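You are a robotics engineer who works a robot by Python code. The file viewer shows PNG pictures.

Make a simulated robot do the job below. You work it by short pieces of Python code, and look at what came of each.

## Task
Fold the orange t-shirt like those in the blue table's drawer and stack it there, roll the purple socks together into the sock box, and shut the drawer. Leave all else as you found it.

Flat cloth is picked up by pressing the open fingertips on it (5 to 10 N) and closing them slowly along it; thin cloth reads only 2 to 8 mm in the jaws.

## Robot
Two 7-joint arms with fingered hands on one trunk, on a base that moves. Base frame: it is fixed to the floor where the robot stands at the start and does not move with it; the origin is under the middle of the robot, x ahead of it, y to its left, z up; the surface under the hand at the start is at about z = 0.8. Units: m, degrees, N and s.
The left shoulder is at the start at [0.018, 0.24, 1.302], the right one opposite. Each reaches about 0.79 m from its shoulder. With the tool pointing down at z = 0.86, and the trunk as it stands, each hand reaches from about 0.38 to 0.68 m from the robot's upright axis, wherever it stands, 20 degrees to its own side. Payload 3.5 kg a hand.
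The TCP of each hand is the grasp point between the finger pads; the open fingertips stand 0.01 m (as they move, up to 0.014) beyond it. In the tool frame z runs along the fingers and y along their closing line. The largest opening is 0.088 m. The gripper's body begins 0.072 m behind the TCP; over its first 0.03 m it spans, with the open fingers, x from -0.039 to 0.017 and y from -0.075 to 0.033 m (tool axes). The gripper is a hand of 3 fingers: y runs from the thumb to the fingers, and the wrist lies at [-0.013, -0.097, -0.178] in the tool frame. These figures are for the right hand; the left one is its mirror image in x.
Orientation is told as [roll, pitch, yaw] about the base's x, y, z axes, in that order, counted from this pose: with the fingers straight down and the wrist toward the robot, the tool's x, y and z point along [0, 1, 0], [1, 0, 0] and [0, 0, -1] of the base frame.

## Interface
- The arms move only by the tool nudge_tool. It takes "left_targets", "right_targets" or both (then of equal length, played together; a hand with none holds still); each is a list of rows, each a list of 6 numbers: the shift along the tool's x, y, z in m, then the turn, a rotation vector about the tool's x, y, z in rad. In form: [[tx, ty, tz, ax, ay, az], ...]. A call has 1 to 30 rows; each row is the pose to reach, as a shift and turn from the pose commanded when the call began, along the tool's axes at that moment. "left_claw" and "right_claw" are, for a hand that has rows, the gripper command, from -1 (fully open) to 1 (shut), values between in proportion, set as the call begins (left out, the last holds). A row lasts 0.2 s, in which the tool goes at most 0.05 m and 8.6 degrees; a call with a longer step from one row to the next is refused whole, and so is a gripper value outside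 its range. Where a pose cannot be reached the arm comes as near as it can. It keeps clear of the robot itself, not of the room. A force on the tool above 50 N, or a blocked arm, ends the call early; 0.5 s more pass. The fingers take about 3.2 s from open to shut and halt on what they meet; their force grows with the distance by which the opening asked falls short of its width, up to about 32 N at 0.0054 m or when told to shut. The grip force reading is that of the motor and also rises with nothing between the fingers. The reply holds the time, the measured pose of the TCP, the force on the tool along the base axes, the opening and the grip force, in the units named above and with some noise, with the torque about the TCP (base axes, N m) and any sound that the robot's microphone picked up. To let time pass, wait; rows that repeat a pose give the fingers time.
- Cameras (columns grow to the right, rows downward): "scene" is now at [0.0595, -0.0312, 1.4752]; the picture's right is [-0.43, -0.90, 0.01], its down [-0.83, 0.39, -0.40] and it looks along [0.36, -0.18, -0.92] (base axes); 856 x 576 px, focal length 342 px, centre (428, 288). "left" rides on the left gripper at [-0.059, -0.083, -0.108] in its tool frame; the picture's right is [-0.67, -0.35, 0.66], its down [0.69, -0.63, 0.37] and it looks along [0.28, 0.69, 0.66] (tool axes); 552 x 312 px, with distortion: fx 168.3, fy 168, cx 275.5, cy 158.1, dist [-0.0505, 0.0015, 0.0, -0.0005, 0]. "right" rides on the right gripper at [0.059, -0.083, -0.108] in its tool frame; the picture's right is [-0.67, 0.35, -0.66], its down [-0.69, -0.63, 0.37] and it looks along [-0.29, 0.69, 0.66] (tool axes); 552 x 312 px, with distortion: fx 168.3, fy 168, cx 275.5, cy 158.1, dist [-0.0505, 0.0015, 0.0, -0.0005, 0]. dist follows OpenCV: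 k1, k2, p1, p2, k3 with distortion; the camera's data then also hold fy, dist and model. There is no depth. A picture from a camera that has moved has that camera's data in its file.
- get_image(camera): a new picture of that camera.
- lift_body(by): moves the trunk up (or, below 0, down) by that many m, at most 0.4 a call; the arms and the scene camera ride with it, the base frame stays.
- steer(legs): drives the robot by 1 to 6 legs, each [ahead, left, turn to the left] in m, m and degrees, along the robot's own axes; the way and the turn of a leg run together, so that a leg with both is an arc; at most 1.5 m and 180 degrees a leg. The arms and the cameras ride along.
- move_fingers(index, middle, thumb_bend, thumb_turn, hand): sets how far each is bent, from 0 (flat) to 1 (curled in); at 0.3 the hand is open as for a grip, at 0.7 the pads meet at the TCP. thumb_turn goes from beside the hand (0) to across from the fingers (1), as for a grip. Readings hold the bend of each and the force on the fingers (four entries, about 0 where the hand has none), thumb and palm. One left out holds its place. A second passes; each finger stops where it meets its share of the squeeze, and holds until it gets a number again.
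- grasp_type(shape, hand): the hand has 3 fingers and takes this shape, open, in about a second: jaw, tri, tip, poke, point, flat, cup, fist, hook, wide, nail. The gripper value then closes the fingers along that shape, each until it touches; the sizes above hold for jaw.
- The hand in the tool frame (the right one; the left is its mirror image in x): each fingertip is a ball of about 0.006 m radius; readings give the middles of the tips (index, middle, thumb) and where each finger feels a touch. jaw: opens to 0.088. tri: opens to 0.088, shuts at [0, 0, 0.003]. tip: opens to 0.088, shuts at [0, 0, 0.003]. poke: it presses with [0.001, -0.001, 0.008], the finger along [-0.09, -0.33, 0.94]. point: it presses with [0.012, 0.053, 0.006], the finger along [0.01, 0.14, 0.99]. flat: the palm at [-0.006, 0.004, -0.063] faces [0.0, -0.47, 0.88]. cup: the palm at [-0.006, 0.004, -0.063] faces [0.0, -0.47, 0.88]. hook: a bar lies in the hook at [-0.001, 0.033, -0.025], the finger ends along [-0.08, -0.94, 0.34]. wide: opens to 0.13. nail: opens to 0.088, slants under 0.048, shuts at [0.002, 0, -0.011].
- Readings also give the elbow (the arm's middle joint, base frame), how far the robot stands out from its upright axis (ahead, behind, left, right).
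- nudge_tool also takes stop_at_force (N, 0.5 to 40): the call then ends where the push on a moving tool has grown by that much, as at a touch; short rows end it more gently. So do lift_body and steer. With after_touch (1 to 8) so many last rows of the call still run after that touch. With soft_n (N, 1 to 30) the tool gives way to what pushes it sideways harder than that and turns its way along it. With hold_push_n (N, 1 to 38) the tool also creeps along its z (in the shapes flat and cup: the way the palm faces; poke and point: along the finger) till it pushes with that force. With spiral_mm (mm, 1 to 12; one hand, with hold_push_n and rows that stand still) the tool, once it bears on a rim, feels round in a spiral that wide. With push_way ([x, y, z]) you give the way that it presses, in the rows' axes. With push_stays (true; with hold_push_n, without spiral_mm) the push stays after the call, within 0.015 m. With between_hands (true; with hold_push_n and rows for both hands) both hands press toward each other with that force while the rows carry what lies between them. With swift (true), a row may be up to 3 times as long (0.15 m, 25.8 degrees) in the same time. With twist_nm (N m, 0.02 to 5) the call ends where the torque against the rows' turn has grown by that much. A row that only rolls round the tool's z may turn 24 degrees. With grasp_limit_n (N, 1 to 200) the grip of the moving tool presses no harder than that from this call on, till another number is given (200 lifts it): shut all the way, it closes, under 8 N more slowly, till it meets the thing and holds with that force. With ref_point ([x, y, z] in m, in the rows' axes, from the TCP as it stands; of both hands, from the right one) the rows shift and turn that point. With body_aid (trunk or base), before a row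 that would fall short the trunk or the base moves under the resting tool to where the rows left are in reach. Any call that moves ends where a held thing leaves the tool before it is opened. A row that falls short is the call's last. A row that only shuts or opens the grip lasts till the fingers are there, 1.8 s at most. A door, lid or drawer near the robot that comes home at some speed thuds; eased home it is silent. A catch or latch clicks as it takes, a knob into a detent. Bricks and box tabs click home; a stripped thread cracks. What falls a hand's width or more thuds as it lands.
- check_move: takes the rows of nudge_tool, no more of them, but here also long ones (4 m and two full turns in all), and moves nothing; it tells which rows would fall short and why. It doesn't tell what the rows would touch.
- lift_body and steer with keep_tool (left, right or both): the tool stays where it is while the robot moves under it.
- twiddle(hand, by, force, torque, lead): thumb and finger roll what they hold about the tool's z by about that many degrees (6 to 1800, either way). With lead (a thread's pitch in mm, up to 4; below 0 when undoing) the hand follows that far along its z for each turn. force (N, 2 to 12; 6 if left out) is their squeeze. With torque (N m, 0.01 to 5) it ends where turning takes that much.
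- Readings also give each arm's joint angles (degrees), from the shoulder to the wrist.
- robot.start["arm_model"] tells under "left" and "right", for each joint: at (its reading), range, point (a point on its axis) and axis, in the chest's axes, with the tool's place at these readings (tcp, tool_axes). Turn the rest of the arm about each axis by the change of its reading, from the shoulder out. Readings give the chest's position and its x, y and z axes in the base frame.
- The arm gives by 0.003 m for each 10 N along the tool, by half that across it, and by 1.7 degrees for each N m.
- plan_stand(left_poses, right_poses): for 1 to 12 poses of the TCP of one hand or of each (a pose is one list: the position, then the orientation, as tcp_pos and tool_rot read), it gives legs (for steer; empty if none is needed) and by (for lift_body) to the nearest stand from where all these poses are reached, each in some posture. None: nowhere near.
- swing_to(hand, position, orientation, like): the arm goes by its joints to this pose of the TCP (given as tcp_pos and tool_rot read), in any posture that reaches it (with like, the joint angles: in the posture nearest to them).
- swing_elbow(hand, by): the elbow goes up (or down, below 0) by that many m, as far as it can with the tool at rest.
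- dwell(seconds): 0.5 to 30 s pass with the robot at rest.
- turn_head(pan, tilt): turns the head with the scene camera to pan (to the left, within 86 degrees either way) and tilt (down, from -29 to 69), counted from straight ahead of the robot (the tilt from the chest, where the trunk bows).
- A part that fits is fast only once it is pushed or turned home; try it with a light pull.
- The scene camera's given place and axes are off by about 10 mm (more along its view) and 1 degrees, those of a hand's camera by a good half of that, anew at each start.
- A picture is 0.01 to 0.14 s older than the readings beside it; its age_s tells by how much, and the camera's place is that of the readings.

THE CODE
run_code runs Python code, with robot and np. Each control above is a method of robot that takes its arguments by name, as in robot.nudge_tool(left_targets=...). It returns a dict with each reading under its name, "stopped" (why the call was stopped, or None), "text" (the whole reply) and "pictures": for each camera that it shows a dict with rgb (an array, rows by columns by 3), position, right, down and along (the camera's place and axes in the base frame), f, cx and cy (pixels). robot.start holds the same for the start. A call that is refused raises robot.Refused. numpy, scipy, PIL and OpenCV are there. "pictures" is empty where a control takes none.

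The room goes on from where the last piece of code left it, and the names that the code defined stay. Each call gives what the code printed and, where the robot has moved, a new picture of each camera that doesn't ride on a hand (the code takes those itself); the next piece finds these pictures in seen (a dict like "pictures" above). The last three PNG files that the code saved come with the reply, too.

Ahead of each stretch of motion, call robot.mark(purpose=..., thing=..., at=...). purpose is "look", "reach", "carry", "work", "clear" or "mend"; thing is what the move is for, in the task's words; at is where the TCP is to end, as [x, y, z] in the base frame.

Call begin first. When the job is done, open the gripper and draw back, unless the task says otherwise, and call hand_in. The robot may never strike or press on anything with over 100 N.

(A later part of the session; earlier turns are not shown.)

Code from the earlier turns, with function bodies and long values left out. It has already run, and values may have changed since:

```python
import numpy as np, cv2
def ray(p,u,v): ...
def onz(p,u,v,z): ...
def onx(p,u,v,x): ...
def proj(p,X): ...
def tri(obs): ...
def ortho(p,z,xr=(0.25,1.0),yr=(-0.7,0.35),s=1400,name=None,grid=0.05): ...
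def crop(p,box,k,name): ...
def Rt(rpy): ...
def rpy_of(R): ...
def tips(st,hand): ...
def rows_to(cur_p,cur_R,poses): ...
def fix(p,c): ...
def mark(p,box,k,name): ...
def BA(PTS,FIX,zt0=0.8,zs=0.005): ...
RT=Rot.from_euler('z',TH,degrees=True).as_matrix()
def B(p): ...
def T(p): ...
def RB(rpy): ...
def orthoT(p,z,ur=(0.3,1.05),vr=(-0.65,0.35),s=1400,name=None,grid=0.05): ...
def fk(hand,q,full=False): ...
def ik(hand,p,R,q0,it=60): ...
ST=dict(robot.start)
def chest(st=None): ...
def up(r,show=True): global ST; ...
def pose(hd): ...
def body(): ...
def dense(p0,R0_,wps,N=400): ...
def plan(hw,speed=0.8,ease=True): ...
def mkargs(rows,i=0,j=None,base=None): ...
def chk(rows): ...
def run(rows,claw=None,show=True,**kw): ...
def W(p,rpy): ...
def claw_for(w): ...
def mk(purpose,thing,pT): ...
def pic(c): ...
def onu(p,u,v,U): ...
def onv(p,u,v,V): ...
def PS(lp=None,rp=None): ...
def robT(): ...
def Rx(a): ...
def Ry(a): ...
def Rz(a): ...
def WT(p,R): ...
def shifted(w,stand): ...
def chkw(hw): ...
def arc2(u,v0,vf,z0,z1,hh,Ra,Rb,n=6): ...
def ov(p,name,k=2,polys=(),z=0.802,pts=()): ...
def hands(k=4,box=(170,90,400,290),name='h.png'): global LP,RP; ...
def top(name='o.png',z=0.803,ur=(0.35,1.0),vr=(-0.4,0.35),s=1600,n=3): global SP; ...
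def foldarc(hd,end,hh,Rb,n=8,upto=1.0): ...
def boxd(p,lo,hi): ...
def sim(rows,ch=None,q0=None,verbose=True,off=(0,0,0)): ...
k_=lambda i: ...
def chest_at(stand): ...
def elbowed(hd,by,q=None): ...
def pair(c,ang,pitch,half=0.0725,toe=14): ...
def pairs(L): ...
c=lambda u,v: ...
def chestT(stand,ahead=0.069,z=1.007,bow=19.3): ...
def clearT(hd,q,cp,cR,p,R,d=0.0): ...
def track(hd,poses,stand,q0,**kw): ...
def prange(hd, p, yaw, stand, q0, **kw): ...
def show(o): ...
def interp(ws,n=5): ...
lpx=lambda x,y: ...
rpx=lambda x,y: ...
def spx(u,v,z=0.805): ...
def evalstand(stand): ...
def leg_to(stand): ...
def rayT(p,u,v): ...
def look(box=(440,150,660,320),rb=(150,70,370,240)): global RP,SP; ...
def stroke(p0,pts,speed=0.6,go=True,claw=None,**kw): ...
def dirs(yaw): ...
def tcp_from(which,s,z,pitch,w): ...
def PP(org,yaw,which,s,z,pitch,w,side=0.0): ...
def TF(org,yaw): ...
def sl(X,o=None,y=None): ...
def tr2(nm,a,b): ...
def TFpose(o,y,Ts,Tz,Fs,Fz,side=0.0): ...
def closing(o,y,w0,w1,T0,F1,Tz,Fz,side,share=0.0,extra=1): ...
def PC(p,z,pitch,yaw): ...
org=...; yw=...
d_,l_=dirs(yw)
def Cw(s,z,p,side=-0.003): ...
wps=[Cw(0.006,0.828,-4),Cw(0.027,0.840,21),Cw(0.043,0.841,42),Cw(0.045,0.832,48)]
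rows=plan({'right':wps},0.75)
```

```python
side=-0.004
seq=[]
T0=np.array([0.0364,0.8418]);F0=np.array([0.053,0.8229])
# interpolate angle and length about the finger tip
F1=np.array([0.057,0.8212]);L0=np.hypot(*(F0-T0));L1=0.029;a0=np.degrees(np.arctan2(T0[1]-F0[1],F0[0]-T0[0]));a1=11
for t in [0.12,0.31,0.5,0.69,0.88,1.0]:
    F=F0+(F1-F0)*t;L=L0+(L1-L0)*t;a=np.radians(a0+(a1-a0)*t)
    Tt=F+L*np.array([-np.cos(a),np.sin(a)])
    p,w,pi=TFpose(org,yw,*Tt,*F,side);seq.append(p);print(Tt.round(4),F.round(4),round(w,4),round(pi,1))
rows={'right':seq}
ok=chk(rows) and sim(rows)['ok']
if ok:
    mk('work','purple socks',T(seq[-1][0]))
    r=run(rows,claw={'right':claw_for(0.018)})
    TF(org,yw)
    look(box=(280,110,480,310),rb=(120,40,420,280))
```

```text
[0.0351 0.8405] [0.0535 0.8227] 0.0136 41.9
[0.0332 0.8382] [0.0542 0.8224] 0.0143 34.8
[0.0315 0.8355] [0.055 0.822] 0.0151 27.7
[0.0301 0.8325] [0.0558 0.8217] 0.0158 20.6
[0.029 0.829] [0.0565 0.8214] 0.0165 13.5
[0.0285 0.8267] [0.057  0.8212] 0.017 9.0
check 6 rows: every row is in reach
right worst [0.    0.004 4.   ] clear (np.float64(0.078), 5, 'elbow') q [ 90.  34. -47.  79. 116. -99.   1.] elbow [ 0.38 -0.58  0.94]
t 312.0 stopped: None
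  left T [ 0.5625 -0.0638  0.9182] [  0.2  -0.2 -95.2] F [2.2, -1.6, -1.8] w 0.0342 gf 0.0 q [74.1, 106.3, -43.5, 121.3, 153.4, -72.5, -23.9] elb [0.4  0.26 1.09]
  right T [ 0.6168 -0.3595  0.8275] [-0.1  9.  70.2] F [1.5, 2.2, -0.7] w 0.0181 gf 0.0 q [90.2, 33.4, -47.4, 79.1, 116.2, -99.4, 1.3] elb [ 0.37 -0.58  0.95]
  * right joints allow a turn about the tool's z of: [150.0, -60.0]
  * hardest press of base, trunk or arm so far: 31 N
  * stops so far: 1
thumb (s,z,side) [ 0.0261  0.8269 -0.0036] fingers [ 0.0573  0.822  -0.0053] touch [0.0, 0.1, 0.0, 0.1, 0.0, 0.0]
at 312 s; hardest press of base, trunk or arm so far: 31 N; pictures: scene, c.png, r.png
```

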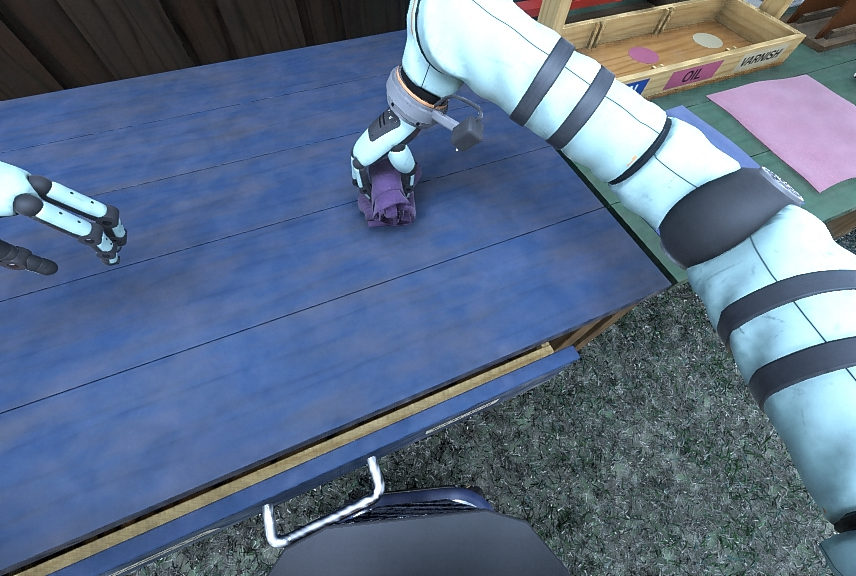

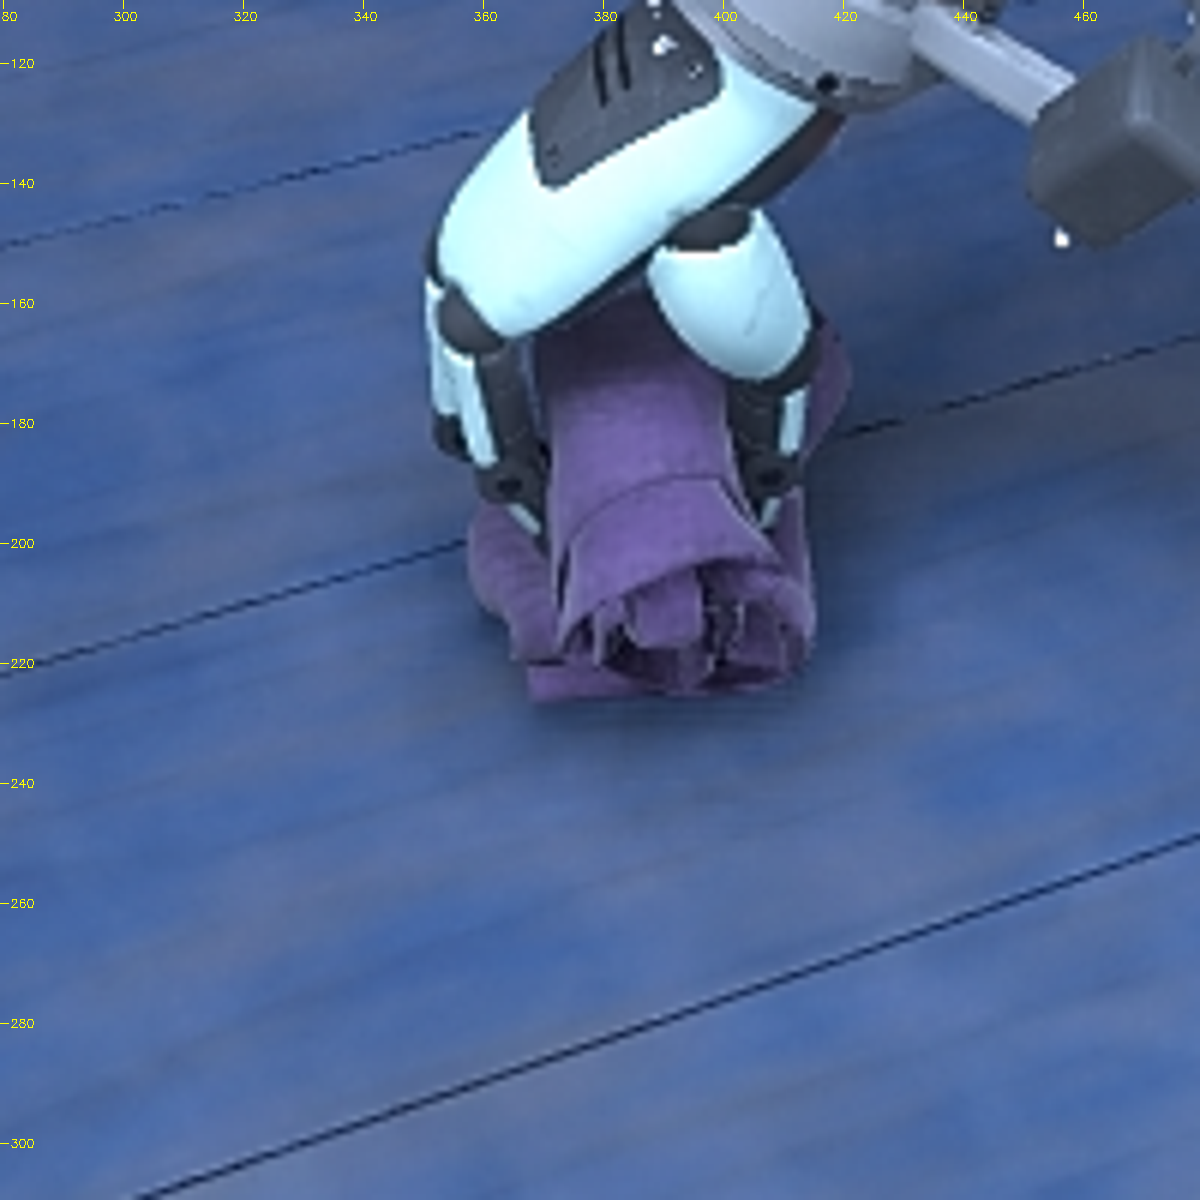

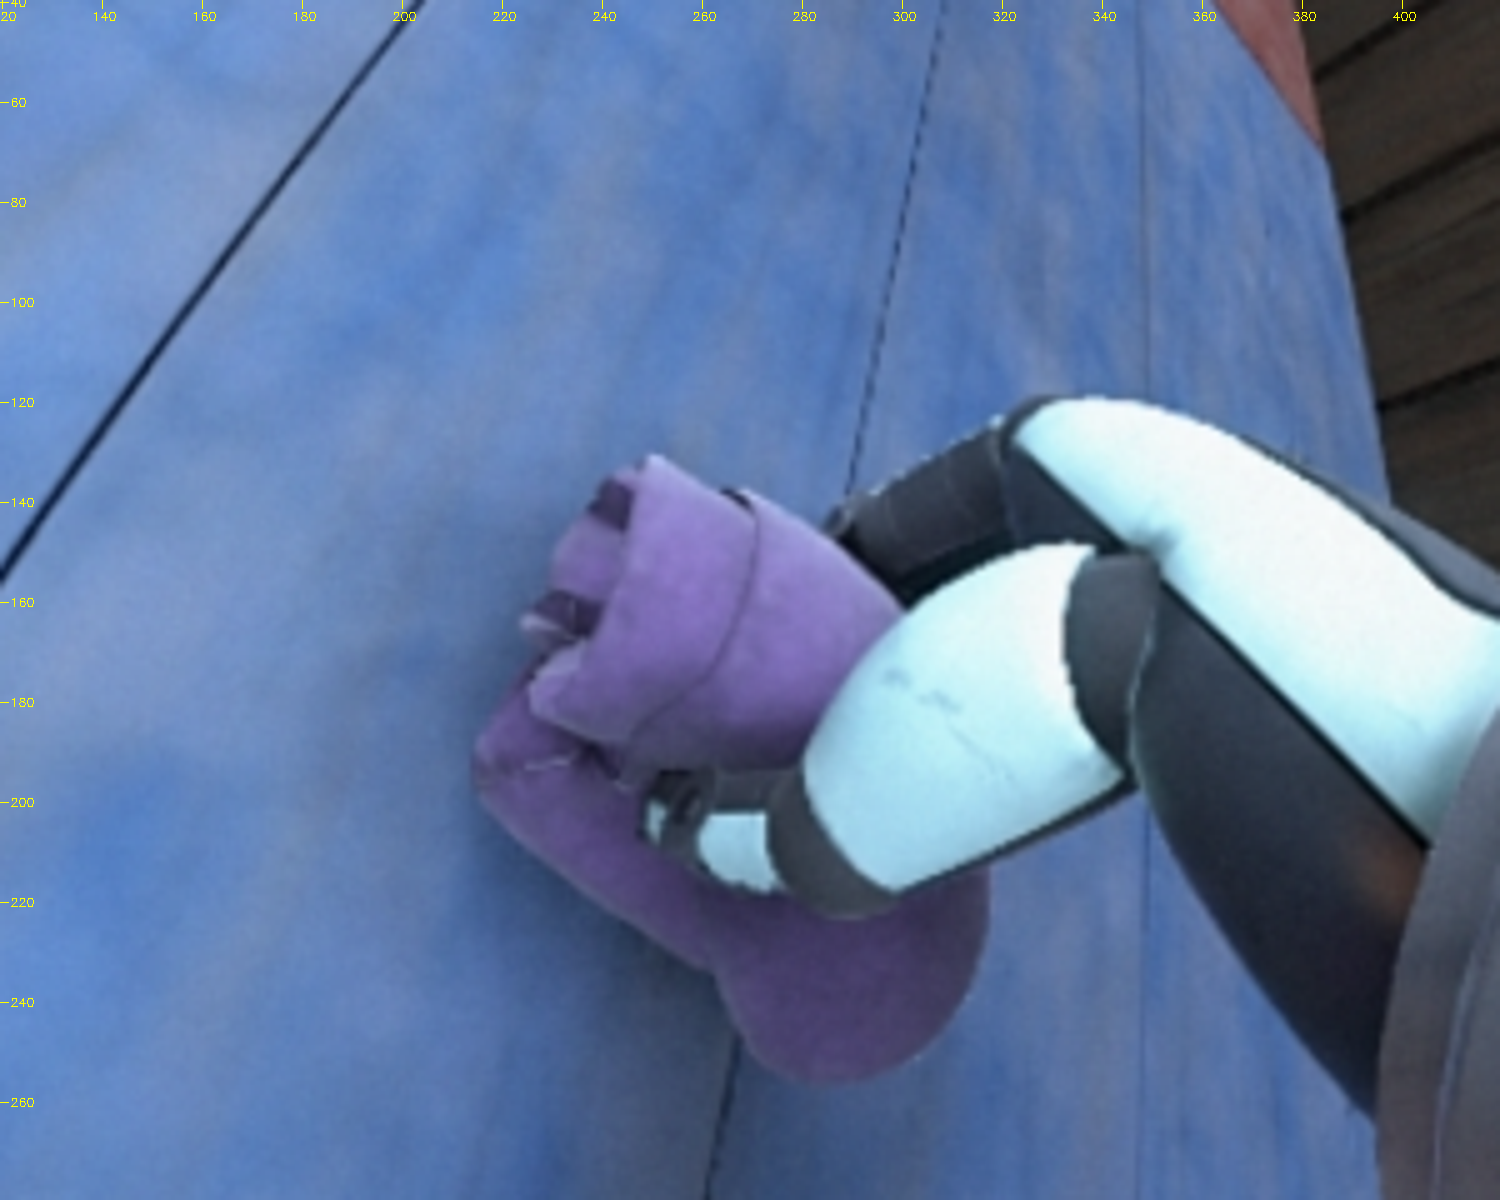

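```python
seq=[]
ws=[0.018+0.0055*k for k in [0.5,1.5,2.5,3.5,4.5,5.5,6.5,7.5,8]]
Tz=[0.8255,0.8245,0.8238,0.8235,0.8235,0.8235,0.8235,0.8235,0.8235]
Ts=[0.0265,0.027,0.0275,0.028,0.0285,0.029,0.029,0.029,0.029]
Fz=[0.8235,0.826,0.8285,0.830,0.831,0.832,0.833,0.834,0.834]
for w,ts,tz,fz in zip(ws,Ts,Tz,Fz):
    L=w+0.013;fs=ts+np.sqrt(L*L-(fz-tz)**2)
    p,w_,pi=TFpose(org,yw,ts,tz,fs,fz,side);seq.append(p);print(round(ts,4),tz,round(fs,4),fz,round(w_,4),round(pi,1))
rows={'right':seq}
print(chk(rows),sim(rows)['ok'])
```

```text
0.0265 0.8255 0.0602 0.8235 0.0218 1.7
0.027 0.8245 0.0662 0.826 0.0272 -3.6
0.0275 0.8238 0.072 0.8285 0.0328 -7.3
0.028 0.8235 0.0778 0.83 0.0383 -8.6
0.0285 0.8235 0.0837 0.831 0.0438 -8.8
0.029 0.8235 0.0897 0.832 0.0492 -8.9
0.029 0.8235 0.0951 0.833 0.0547 -9.0
0.029 0.8235 0.1005 0.834 0.0602 -9.1
0.029 0.8235 0.1033 0.834 0.063 -8.8
check 9 rows: every row is in reach
right worst [0.    0.016 3.   ] clear (np.float64(0.037), 7, 'elbow') q [ 81.  33. -38.  82. 114. -87.  -9.] elbow [ 0.36 -0.59  0.9 ]
True True
at 312 s; hardest press of base, trunk or arm so far: 31 N; pictures: scene
```

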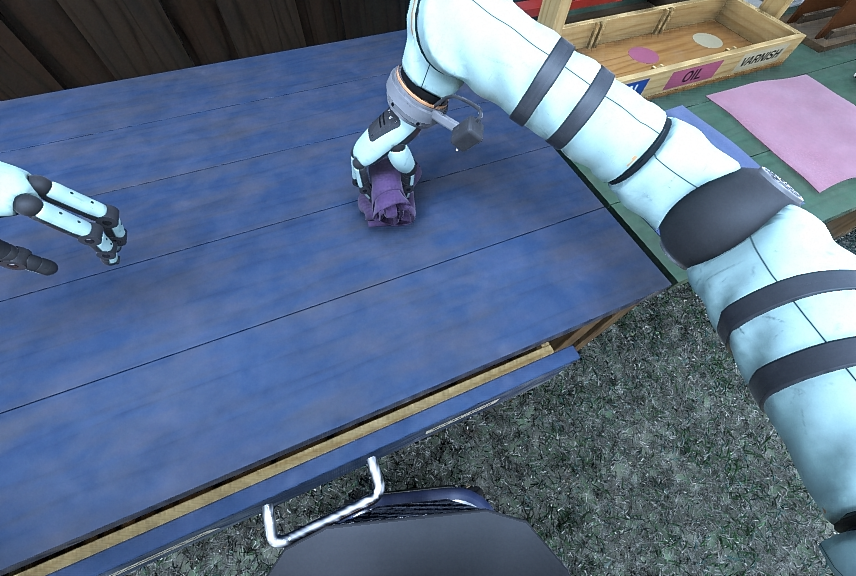

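```python
mk('work','purple socks',T(seq[-1][0]))
r=run(rows,claw={'right':claw_for(0.062)})
TF(org,yw)
look(box=(280,110,480,310),rb=(120,40,420,280))
```

```text
t 314.0 stopped: None
  left T [ 0.5625 -0.064   0.9181] [  0.2  -0.2 -95.2] F [1.0, -1.5, -1.3] w 0.0342 gf 0.1 q [74.2, 106.3, -43.4, 121.3, 153.5, -72.6, -23.8] elb [0.4  0.26 1.09]
  right T [ 0.6251 -0.3387  0.8313] [ 0.1 -8.9 70.1] F [-0.5, -2.4, 0.6] w 0.063 gf 0.1 q [80.7, 32.1, -36.7, 82.0, 113.5, -88.2, -8.8] elb [ 0.35 -0.59  0.9 ]
  * right joints allow a turn about the tool's z of: [130.0, -70.0]
  * hardest press of base, trunk or arm so far: 31 N
  * stops so far: 1
thumb (s,z,side) [ 0.0276  0.8228 -0.0037] fingers [ 0.1021  0.8333 -0.0063] touch [0.1, 0.1, 0.0, 0.0, 0.0, 0.0]
at 314 s; hardest press of base, trunk or arm so far: 31 N; pictures: scene, c.png, r.png
```

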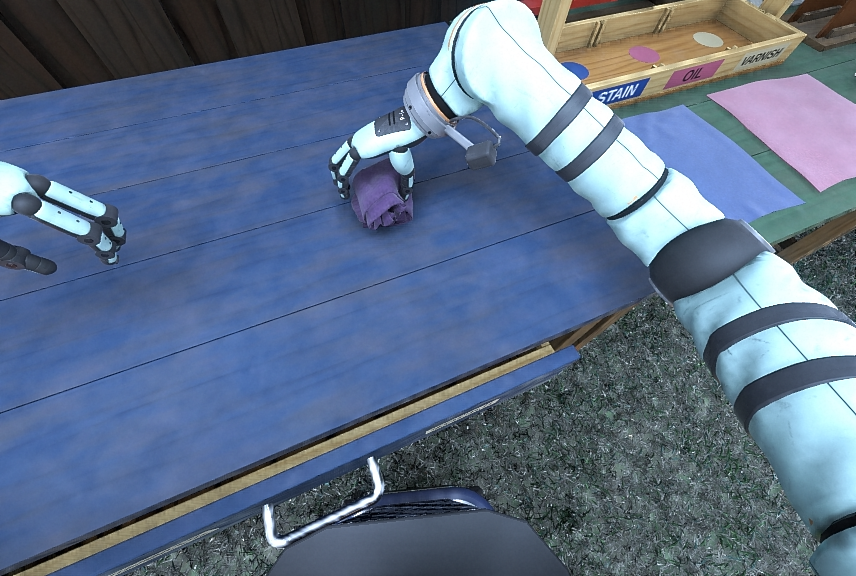

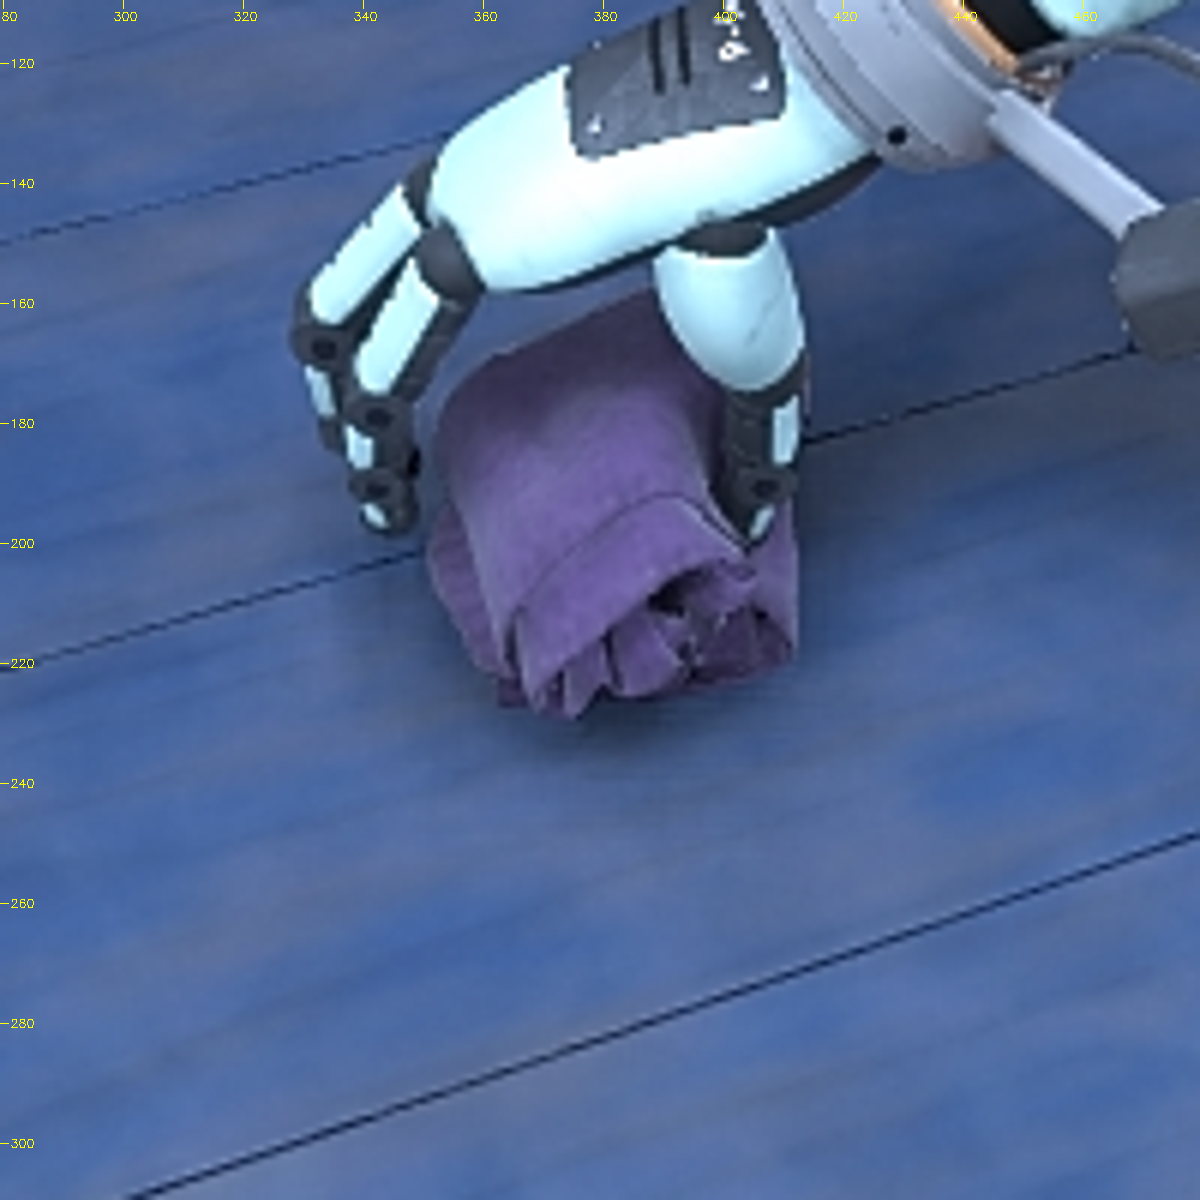

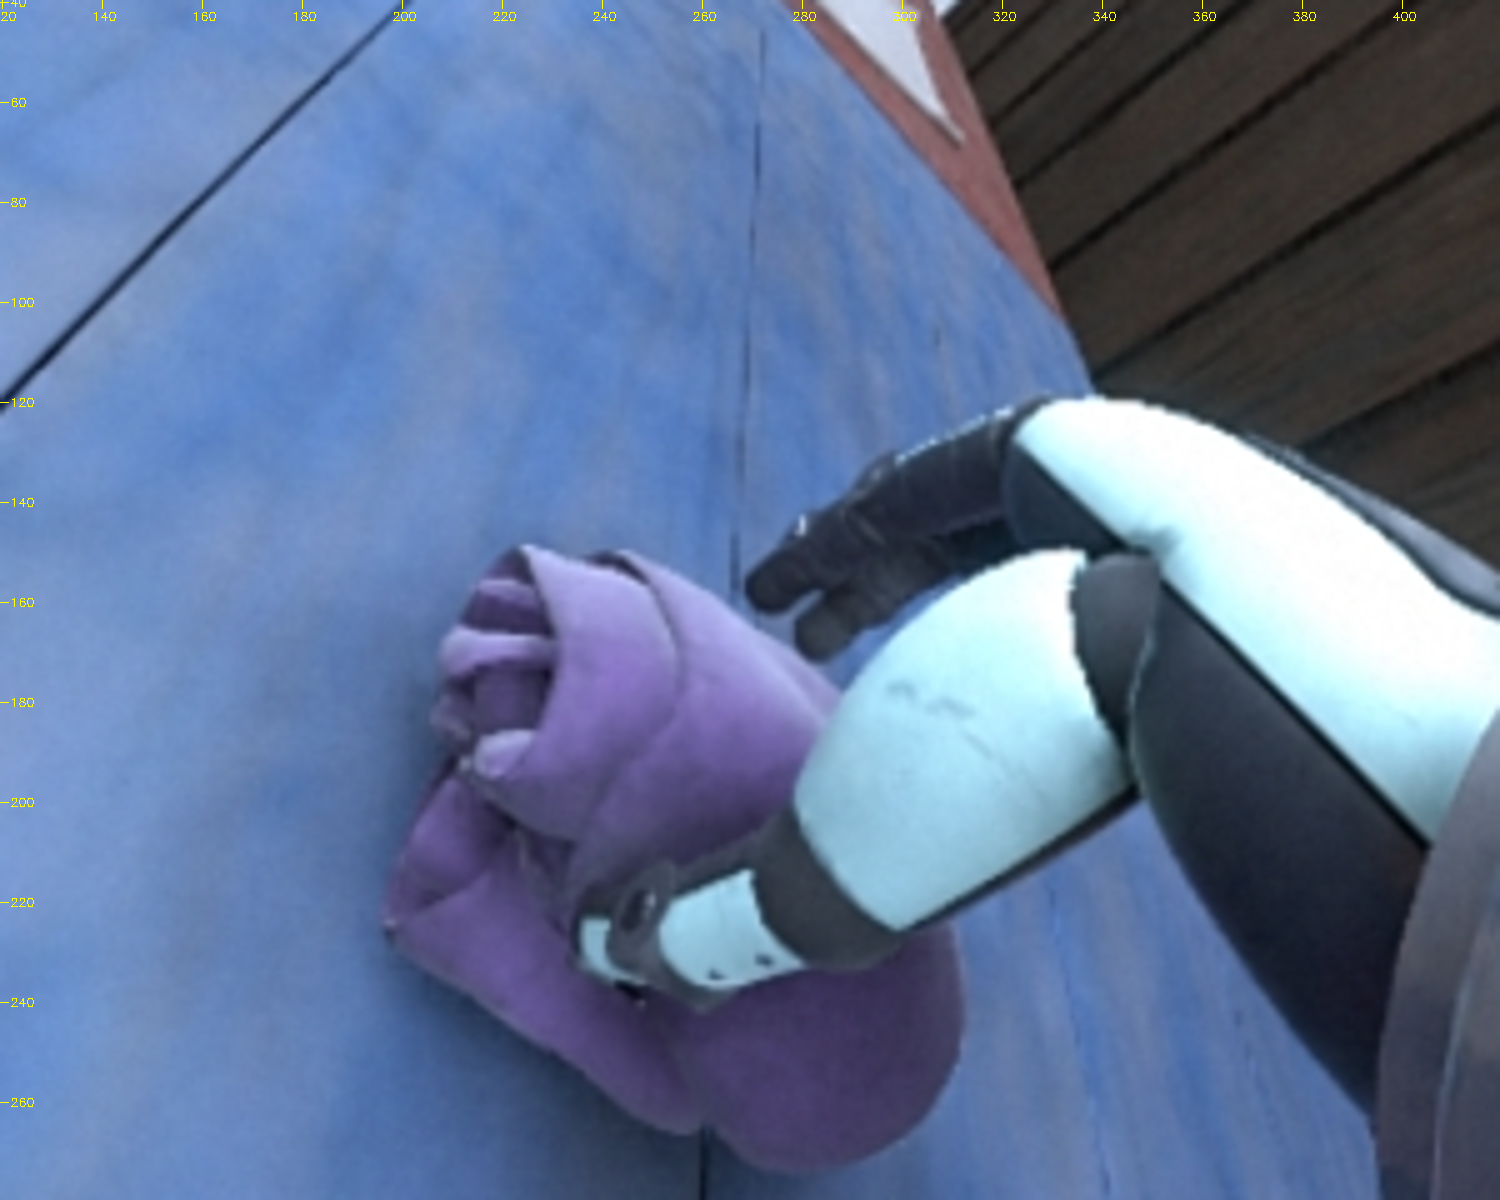

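```python
pr,Rr=pose('right');pl,Rl=pose('left')
prT=T(pr)
wR=[W(prT+[0.0007,0.002,0.03],[0,-5,70]),W(prT+[-0.002,-0.005,0.075],[0,0,68]),W([0.56,-0.52,0.95],[0,0,20])]
wL=[(pl,Rl),W(T(pl)+[0.004,-0.015,0],[0,0,-96]),W([0.62,-0.25,0.90],[0,0,-110])]
rows=plan({'right':wR,'left':wL},0.75)
print(len(rows['right']),chk(rows),sim(rows)['ok'])
```

```text
check 11 rows: every row is in reach
right worst [0.    0.014 1.   ] clear (np.float64(0.05), 0, 'elbow') q [ 87.  70. -38. 106. 113. -93.  46.] elbow [ 0.25 -0.71  1.01]
left worst [0.    0.036 1.   ] clear (np.float64(0.143), 10, 'elbow') q [ 94.  60. -53.  94. 139. -89. -12.] elbow [0.55 0.09 1.01]
11 True True
at 314 s; hardest press of base, trunk or arm so far: 31 N; pictures: scene
```

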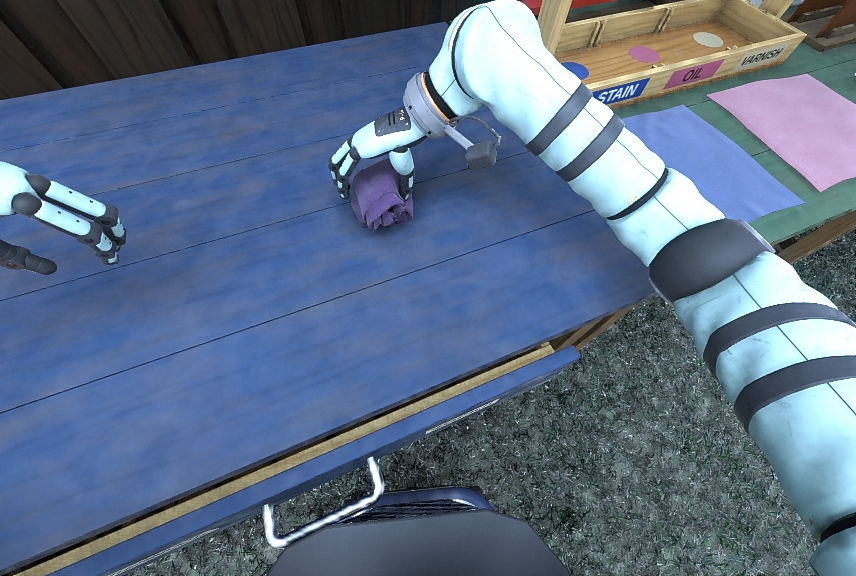

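```python
z0=[T(p)[2]-prT[2] for p,_ in rows['right'][:3]];print(z0)
pre=[W(prT+[0,0,0.004],[0,-8.5,70]),W(prT+[0.0003,0.001,0.010],[0,-8,70])]
rows2={'right':pre+rows['right'],'left':[(pl,Rl)]*2+rows['left']}
if z0[0]>0.014 and chk(rows2) and sim(rows2)['ok']:
    mk('clear','purple socks',T(wR[-1][0]))
    r=run(rows2,claw={'left':-1,'right':claw_for(0.062)})
    ims=[pic('scene') for _ in range(3)];SP=dict(ims[0]);SP['rgb']=np.mean([i['rgb'] for i in ims],0).astype(np.uint8)
    ims=[pic('left') for _ in range(2)];LP=dict(ims[0]);LP['rgb']=np.mean([i['rgb'] for i in ims],0).astype(np.uint8)
    mark(SP,(300,120,460,280),7,'c.png');mark(LP,(170,40,420,240),5,'l.png')
```

```text
[np.float64(0.017782422350054228), np.float64(0.05344638953877168), np.float64(0.0790225582795755)]
check 13 rows: every row is in reach
right worst [0.    0.056 2.   ] clear (np.float64(0.037), 0, 'elbow') q [ 87.  70. -38. 106. 113. -93.  46.] elbow [ 0.25 -0.71  1.01]
left worst [0.    0.036 3.   ] clear (np.float64(0.143), 12, 'elbow') q [ 94.  60. -53.  94. 139. -89. -12.] elbow [0.55 0.09 1.01]
t 317.6 stopped: None
  left T [ 0.6199 -0.2505  0.9   ] [  -0.2    0.2 -109.9] F [-0.5, 0.9, 0.9] w 0.0817 gf 0.0 q [94.2, 61.0, -54.0, 94.1, 139.5, -88.2, -12.4] elb [0.55 0.09 1.01]
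  right T [ 0.5601 -0.5199  0.9499] [-0.3  0.2 20. ] F [2.5, 0.1, 2.0] w 0.063 gf 0.1 q [88.1, 69.5, -38.9, 106.4, 112.6, -93.4, 46.7] elb [ 0.25 -0.71  1.02]
  * left joints allow a turn about the tool's z of: [40.0, -180.0]
  * right joints allow a turn about the tool's z of: [130.0, -70.0]
  * hardest press of base, trunk or arm so far: 31 N
  * stops so far: 1
at 318 s; hardest press of base, trunk or arm so far: 31 N; pictures: scene, c.png, l.png
```

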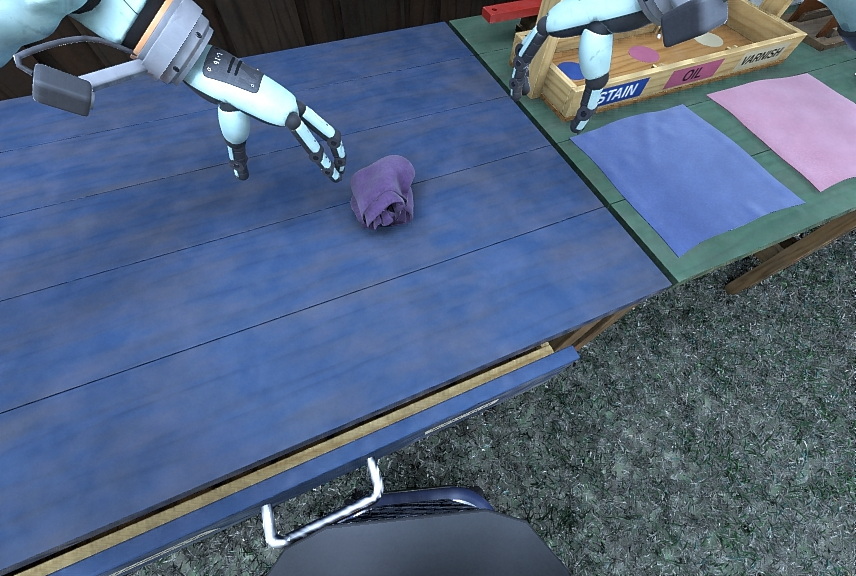

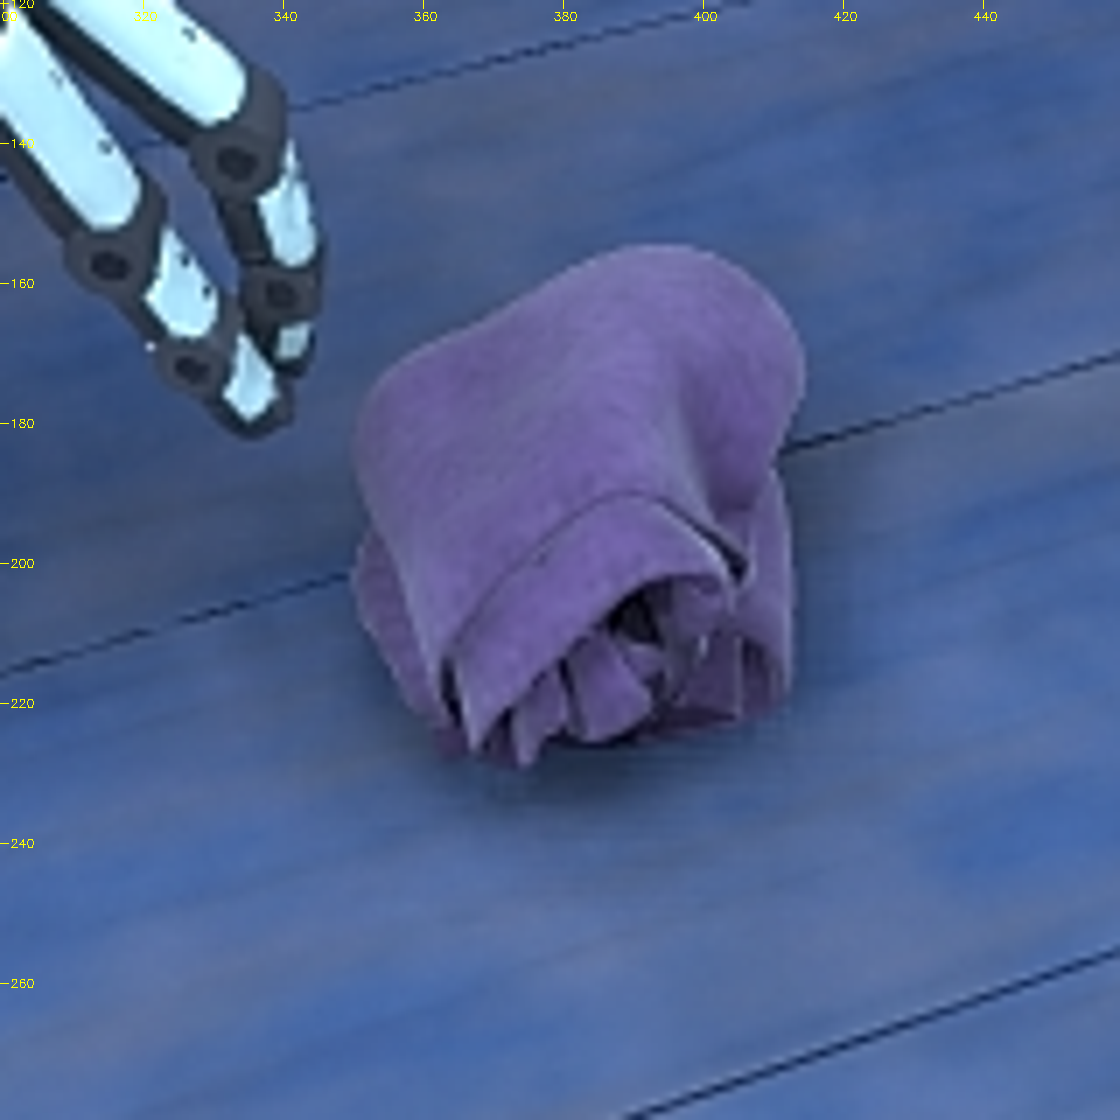

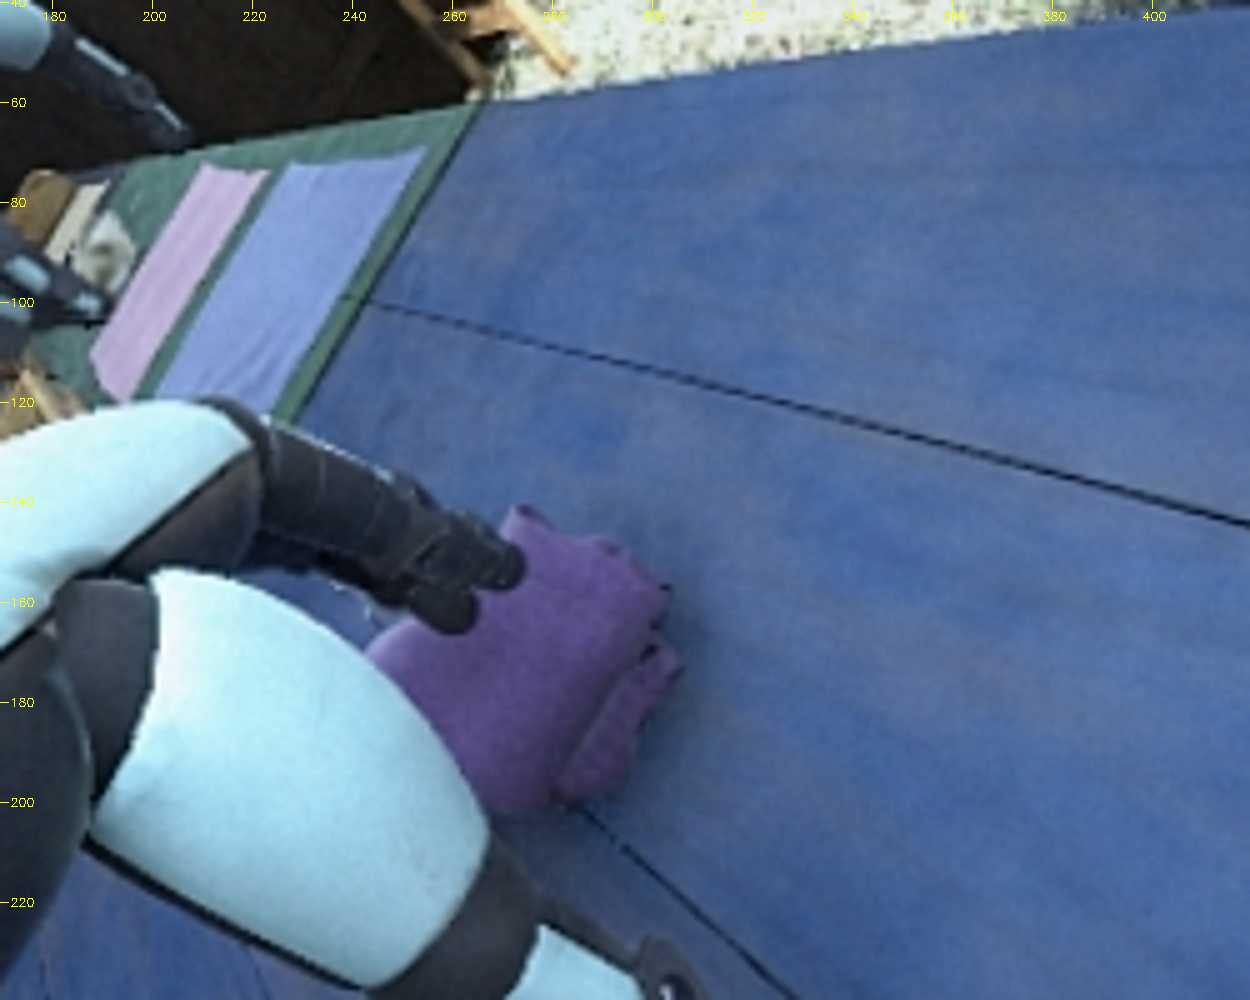

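```python
ims=[pic('right') for _ in range(3)];RP=dict(ims[0]);RP['rgb']=np.mean([i['rgb'] for i in ims],0).astype(np.uint8)
from PIL import Image
Image.fromarray(RP['rgb']).resize((1104,624),Image.LANCZOS).save('r.png')
for nm,px,z in [('rear near',(412,218),0.812),('rear far',(411,187),0.815),('cuff near',(363,227),0.802),('cuff far',(350.5,203),0.812),('roll front near',(367,226),0.825),('roll front far',(350,182),0.835),('heel',(392,154),0.84),('heel r',(414,172),0.84)]:
    X=T(onz(SP,*px,z));print(nm,X.round(3),sl(X))
for a,b in [((367,226),(303,158)),((363,227),(306,173)),((404,204),(274,141)),((390,190),(274,141))]:
    X,e=tri([(SP,*a),(LP,*b)]);print(a,b,T(X).round(3),sl(T(X)),e)
```

```text
rear near [ 0.582 -0.376  0.812] [0.0152 0.0233 0.812 ]
rear far [ 0.632 -0.395  0.815] [ 0.0148 -0.0302  0.815 ]
cuff near [ 0.6   -0.312  0.802] [0.0815 0.0283 0.802 ]
cuff far [ 0.638 -0.308  0.812] [ 0.0983 -0.0057  0.812 ]
roll front near [ 0.581 -0.315  0.825] [0.0727 0.0456 0.825 ]
roll front far [ 0.652 -0.316  0.835] [ 0.0959 -0.0213  0.835 ]
heel [ 0.677 -0.385  0.84 ] [ 0.0397 -0.0683  0.84  ]
heel r [ 0.633 -0.4    0.84 ] [ 0.0103 -0.0324  0.84  ]
(367, 226) (303, 158) [ 0.582 -0.314  0.824] [0.073  0.0451 0.8238] [0.0004, 0.0004]
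(363, 227) (306, 173) [ 0.597 -0.312  0.804] [0.0813 0.0311 0.8045] [0.0006, 0.0006]
(404, 204) (274, 141) [ 0.581 -0.365  0.844] [0.0251 0.0285 0.8437] [0.0008, 0.0008]
(390, 190) (274, 141) [ 0.585 -0.348  0.863] [0.0427 0.0306 0.863 ] [0.0061, 0.0061]
at 320 s; hardest press of base, trunk or arm so far: 31 N; pictures: r.png
```

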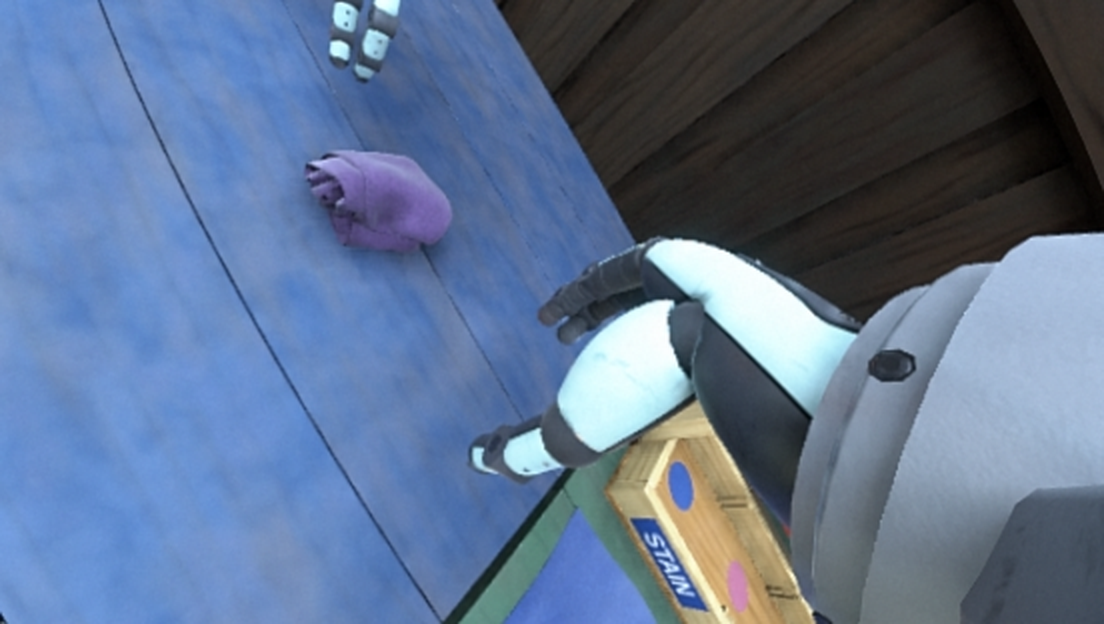

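```python
ims=[pic('right') for _ in range(6)];RP=dict(ims[0]);RP['rgb']=np.mean([i['rgb'] for i in ims],0).astype(np.uint8)
mark(RP,(140,55,240,140),11,'r.png')
# visual hull of the roll from three views
import cv2
def purple(p):
    a=p['rgb'].astype(float);r,g,b=a[...,0],a[...,1],a[...,2]
    return (r>g*1.02)&(b>g*1.15)
S=np.arange(-0.02,0.125,0.002);Ls=np.arange(-0.09,0.07,0.002);Zs=np.arange(0.80,0.88,0.002)
G=np.stack(np.meshgrid(S,Ls,Zs,indexing='ij'),-1)
PT=np.concatenate([np.array(org)+G[...,:1]*d_+G[...,1:2]*l_,G[...,2:]],-1)
PB=PT.reshape(-1,3)@RT.T
print(np.allclose(PB[5],B(PT.reshape(-1,3)[5])))
occ=np.ones(len(PB),bool)
for p,nm in ((SP,'s'),(RP,'r'),(LP,'l')):
    m=cv2.morphologyEx(purple(p).astype(np.uint8),cv2.MORPH_CLOSE,np.ones((5,5),np.uint8))
    if nm=='l':
        poly=np.array([[240,120],[272,145],[276,158],[262,168],[244,170],[268,205],[280,230],[200,260],[150,200],[170,120]]);cv2.fillPoly(m,[poly],1)
    uv=np.round(proj(p,PB)).astype(int);okk=(uv[:,0]>=0)&(uv[:,0]<m.shape[1])&(uv[:,1]>=0)&(uv[:,1]<m.shape[0])
    v=np.zeros(len(PB),bool);v[okk]=m[uv[okk,1],uv[okk,0]]>0;occ&=v
occ=occ.reshape(G.shape[:3])
import matplotlib
```

```text
False
Traceback (most recent call last):
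  File "code143", line 22, in <module>
    import matplotlib
ModuleNotFoundError: No module named 'matplotlib'
at 322 s; hardest press of base, trunk or arm so far: 31 N; pictures: r.png
```

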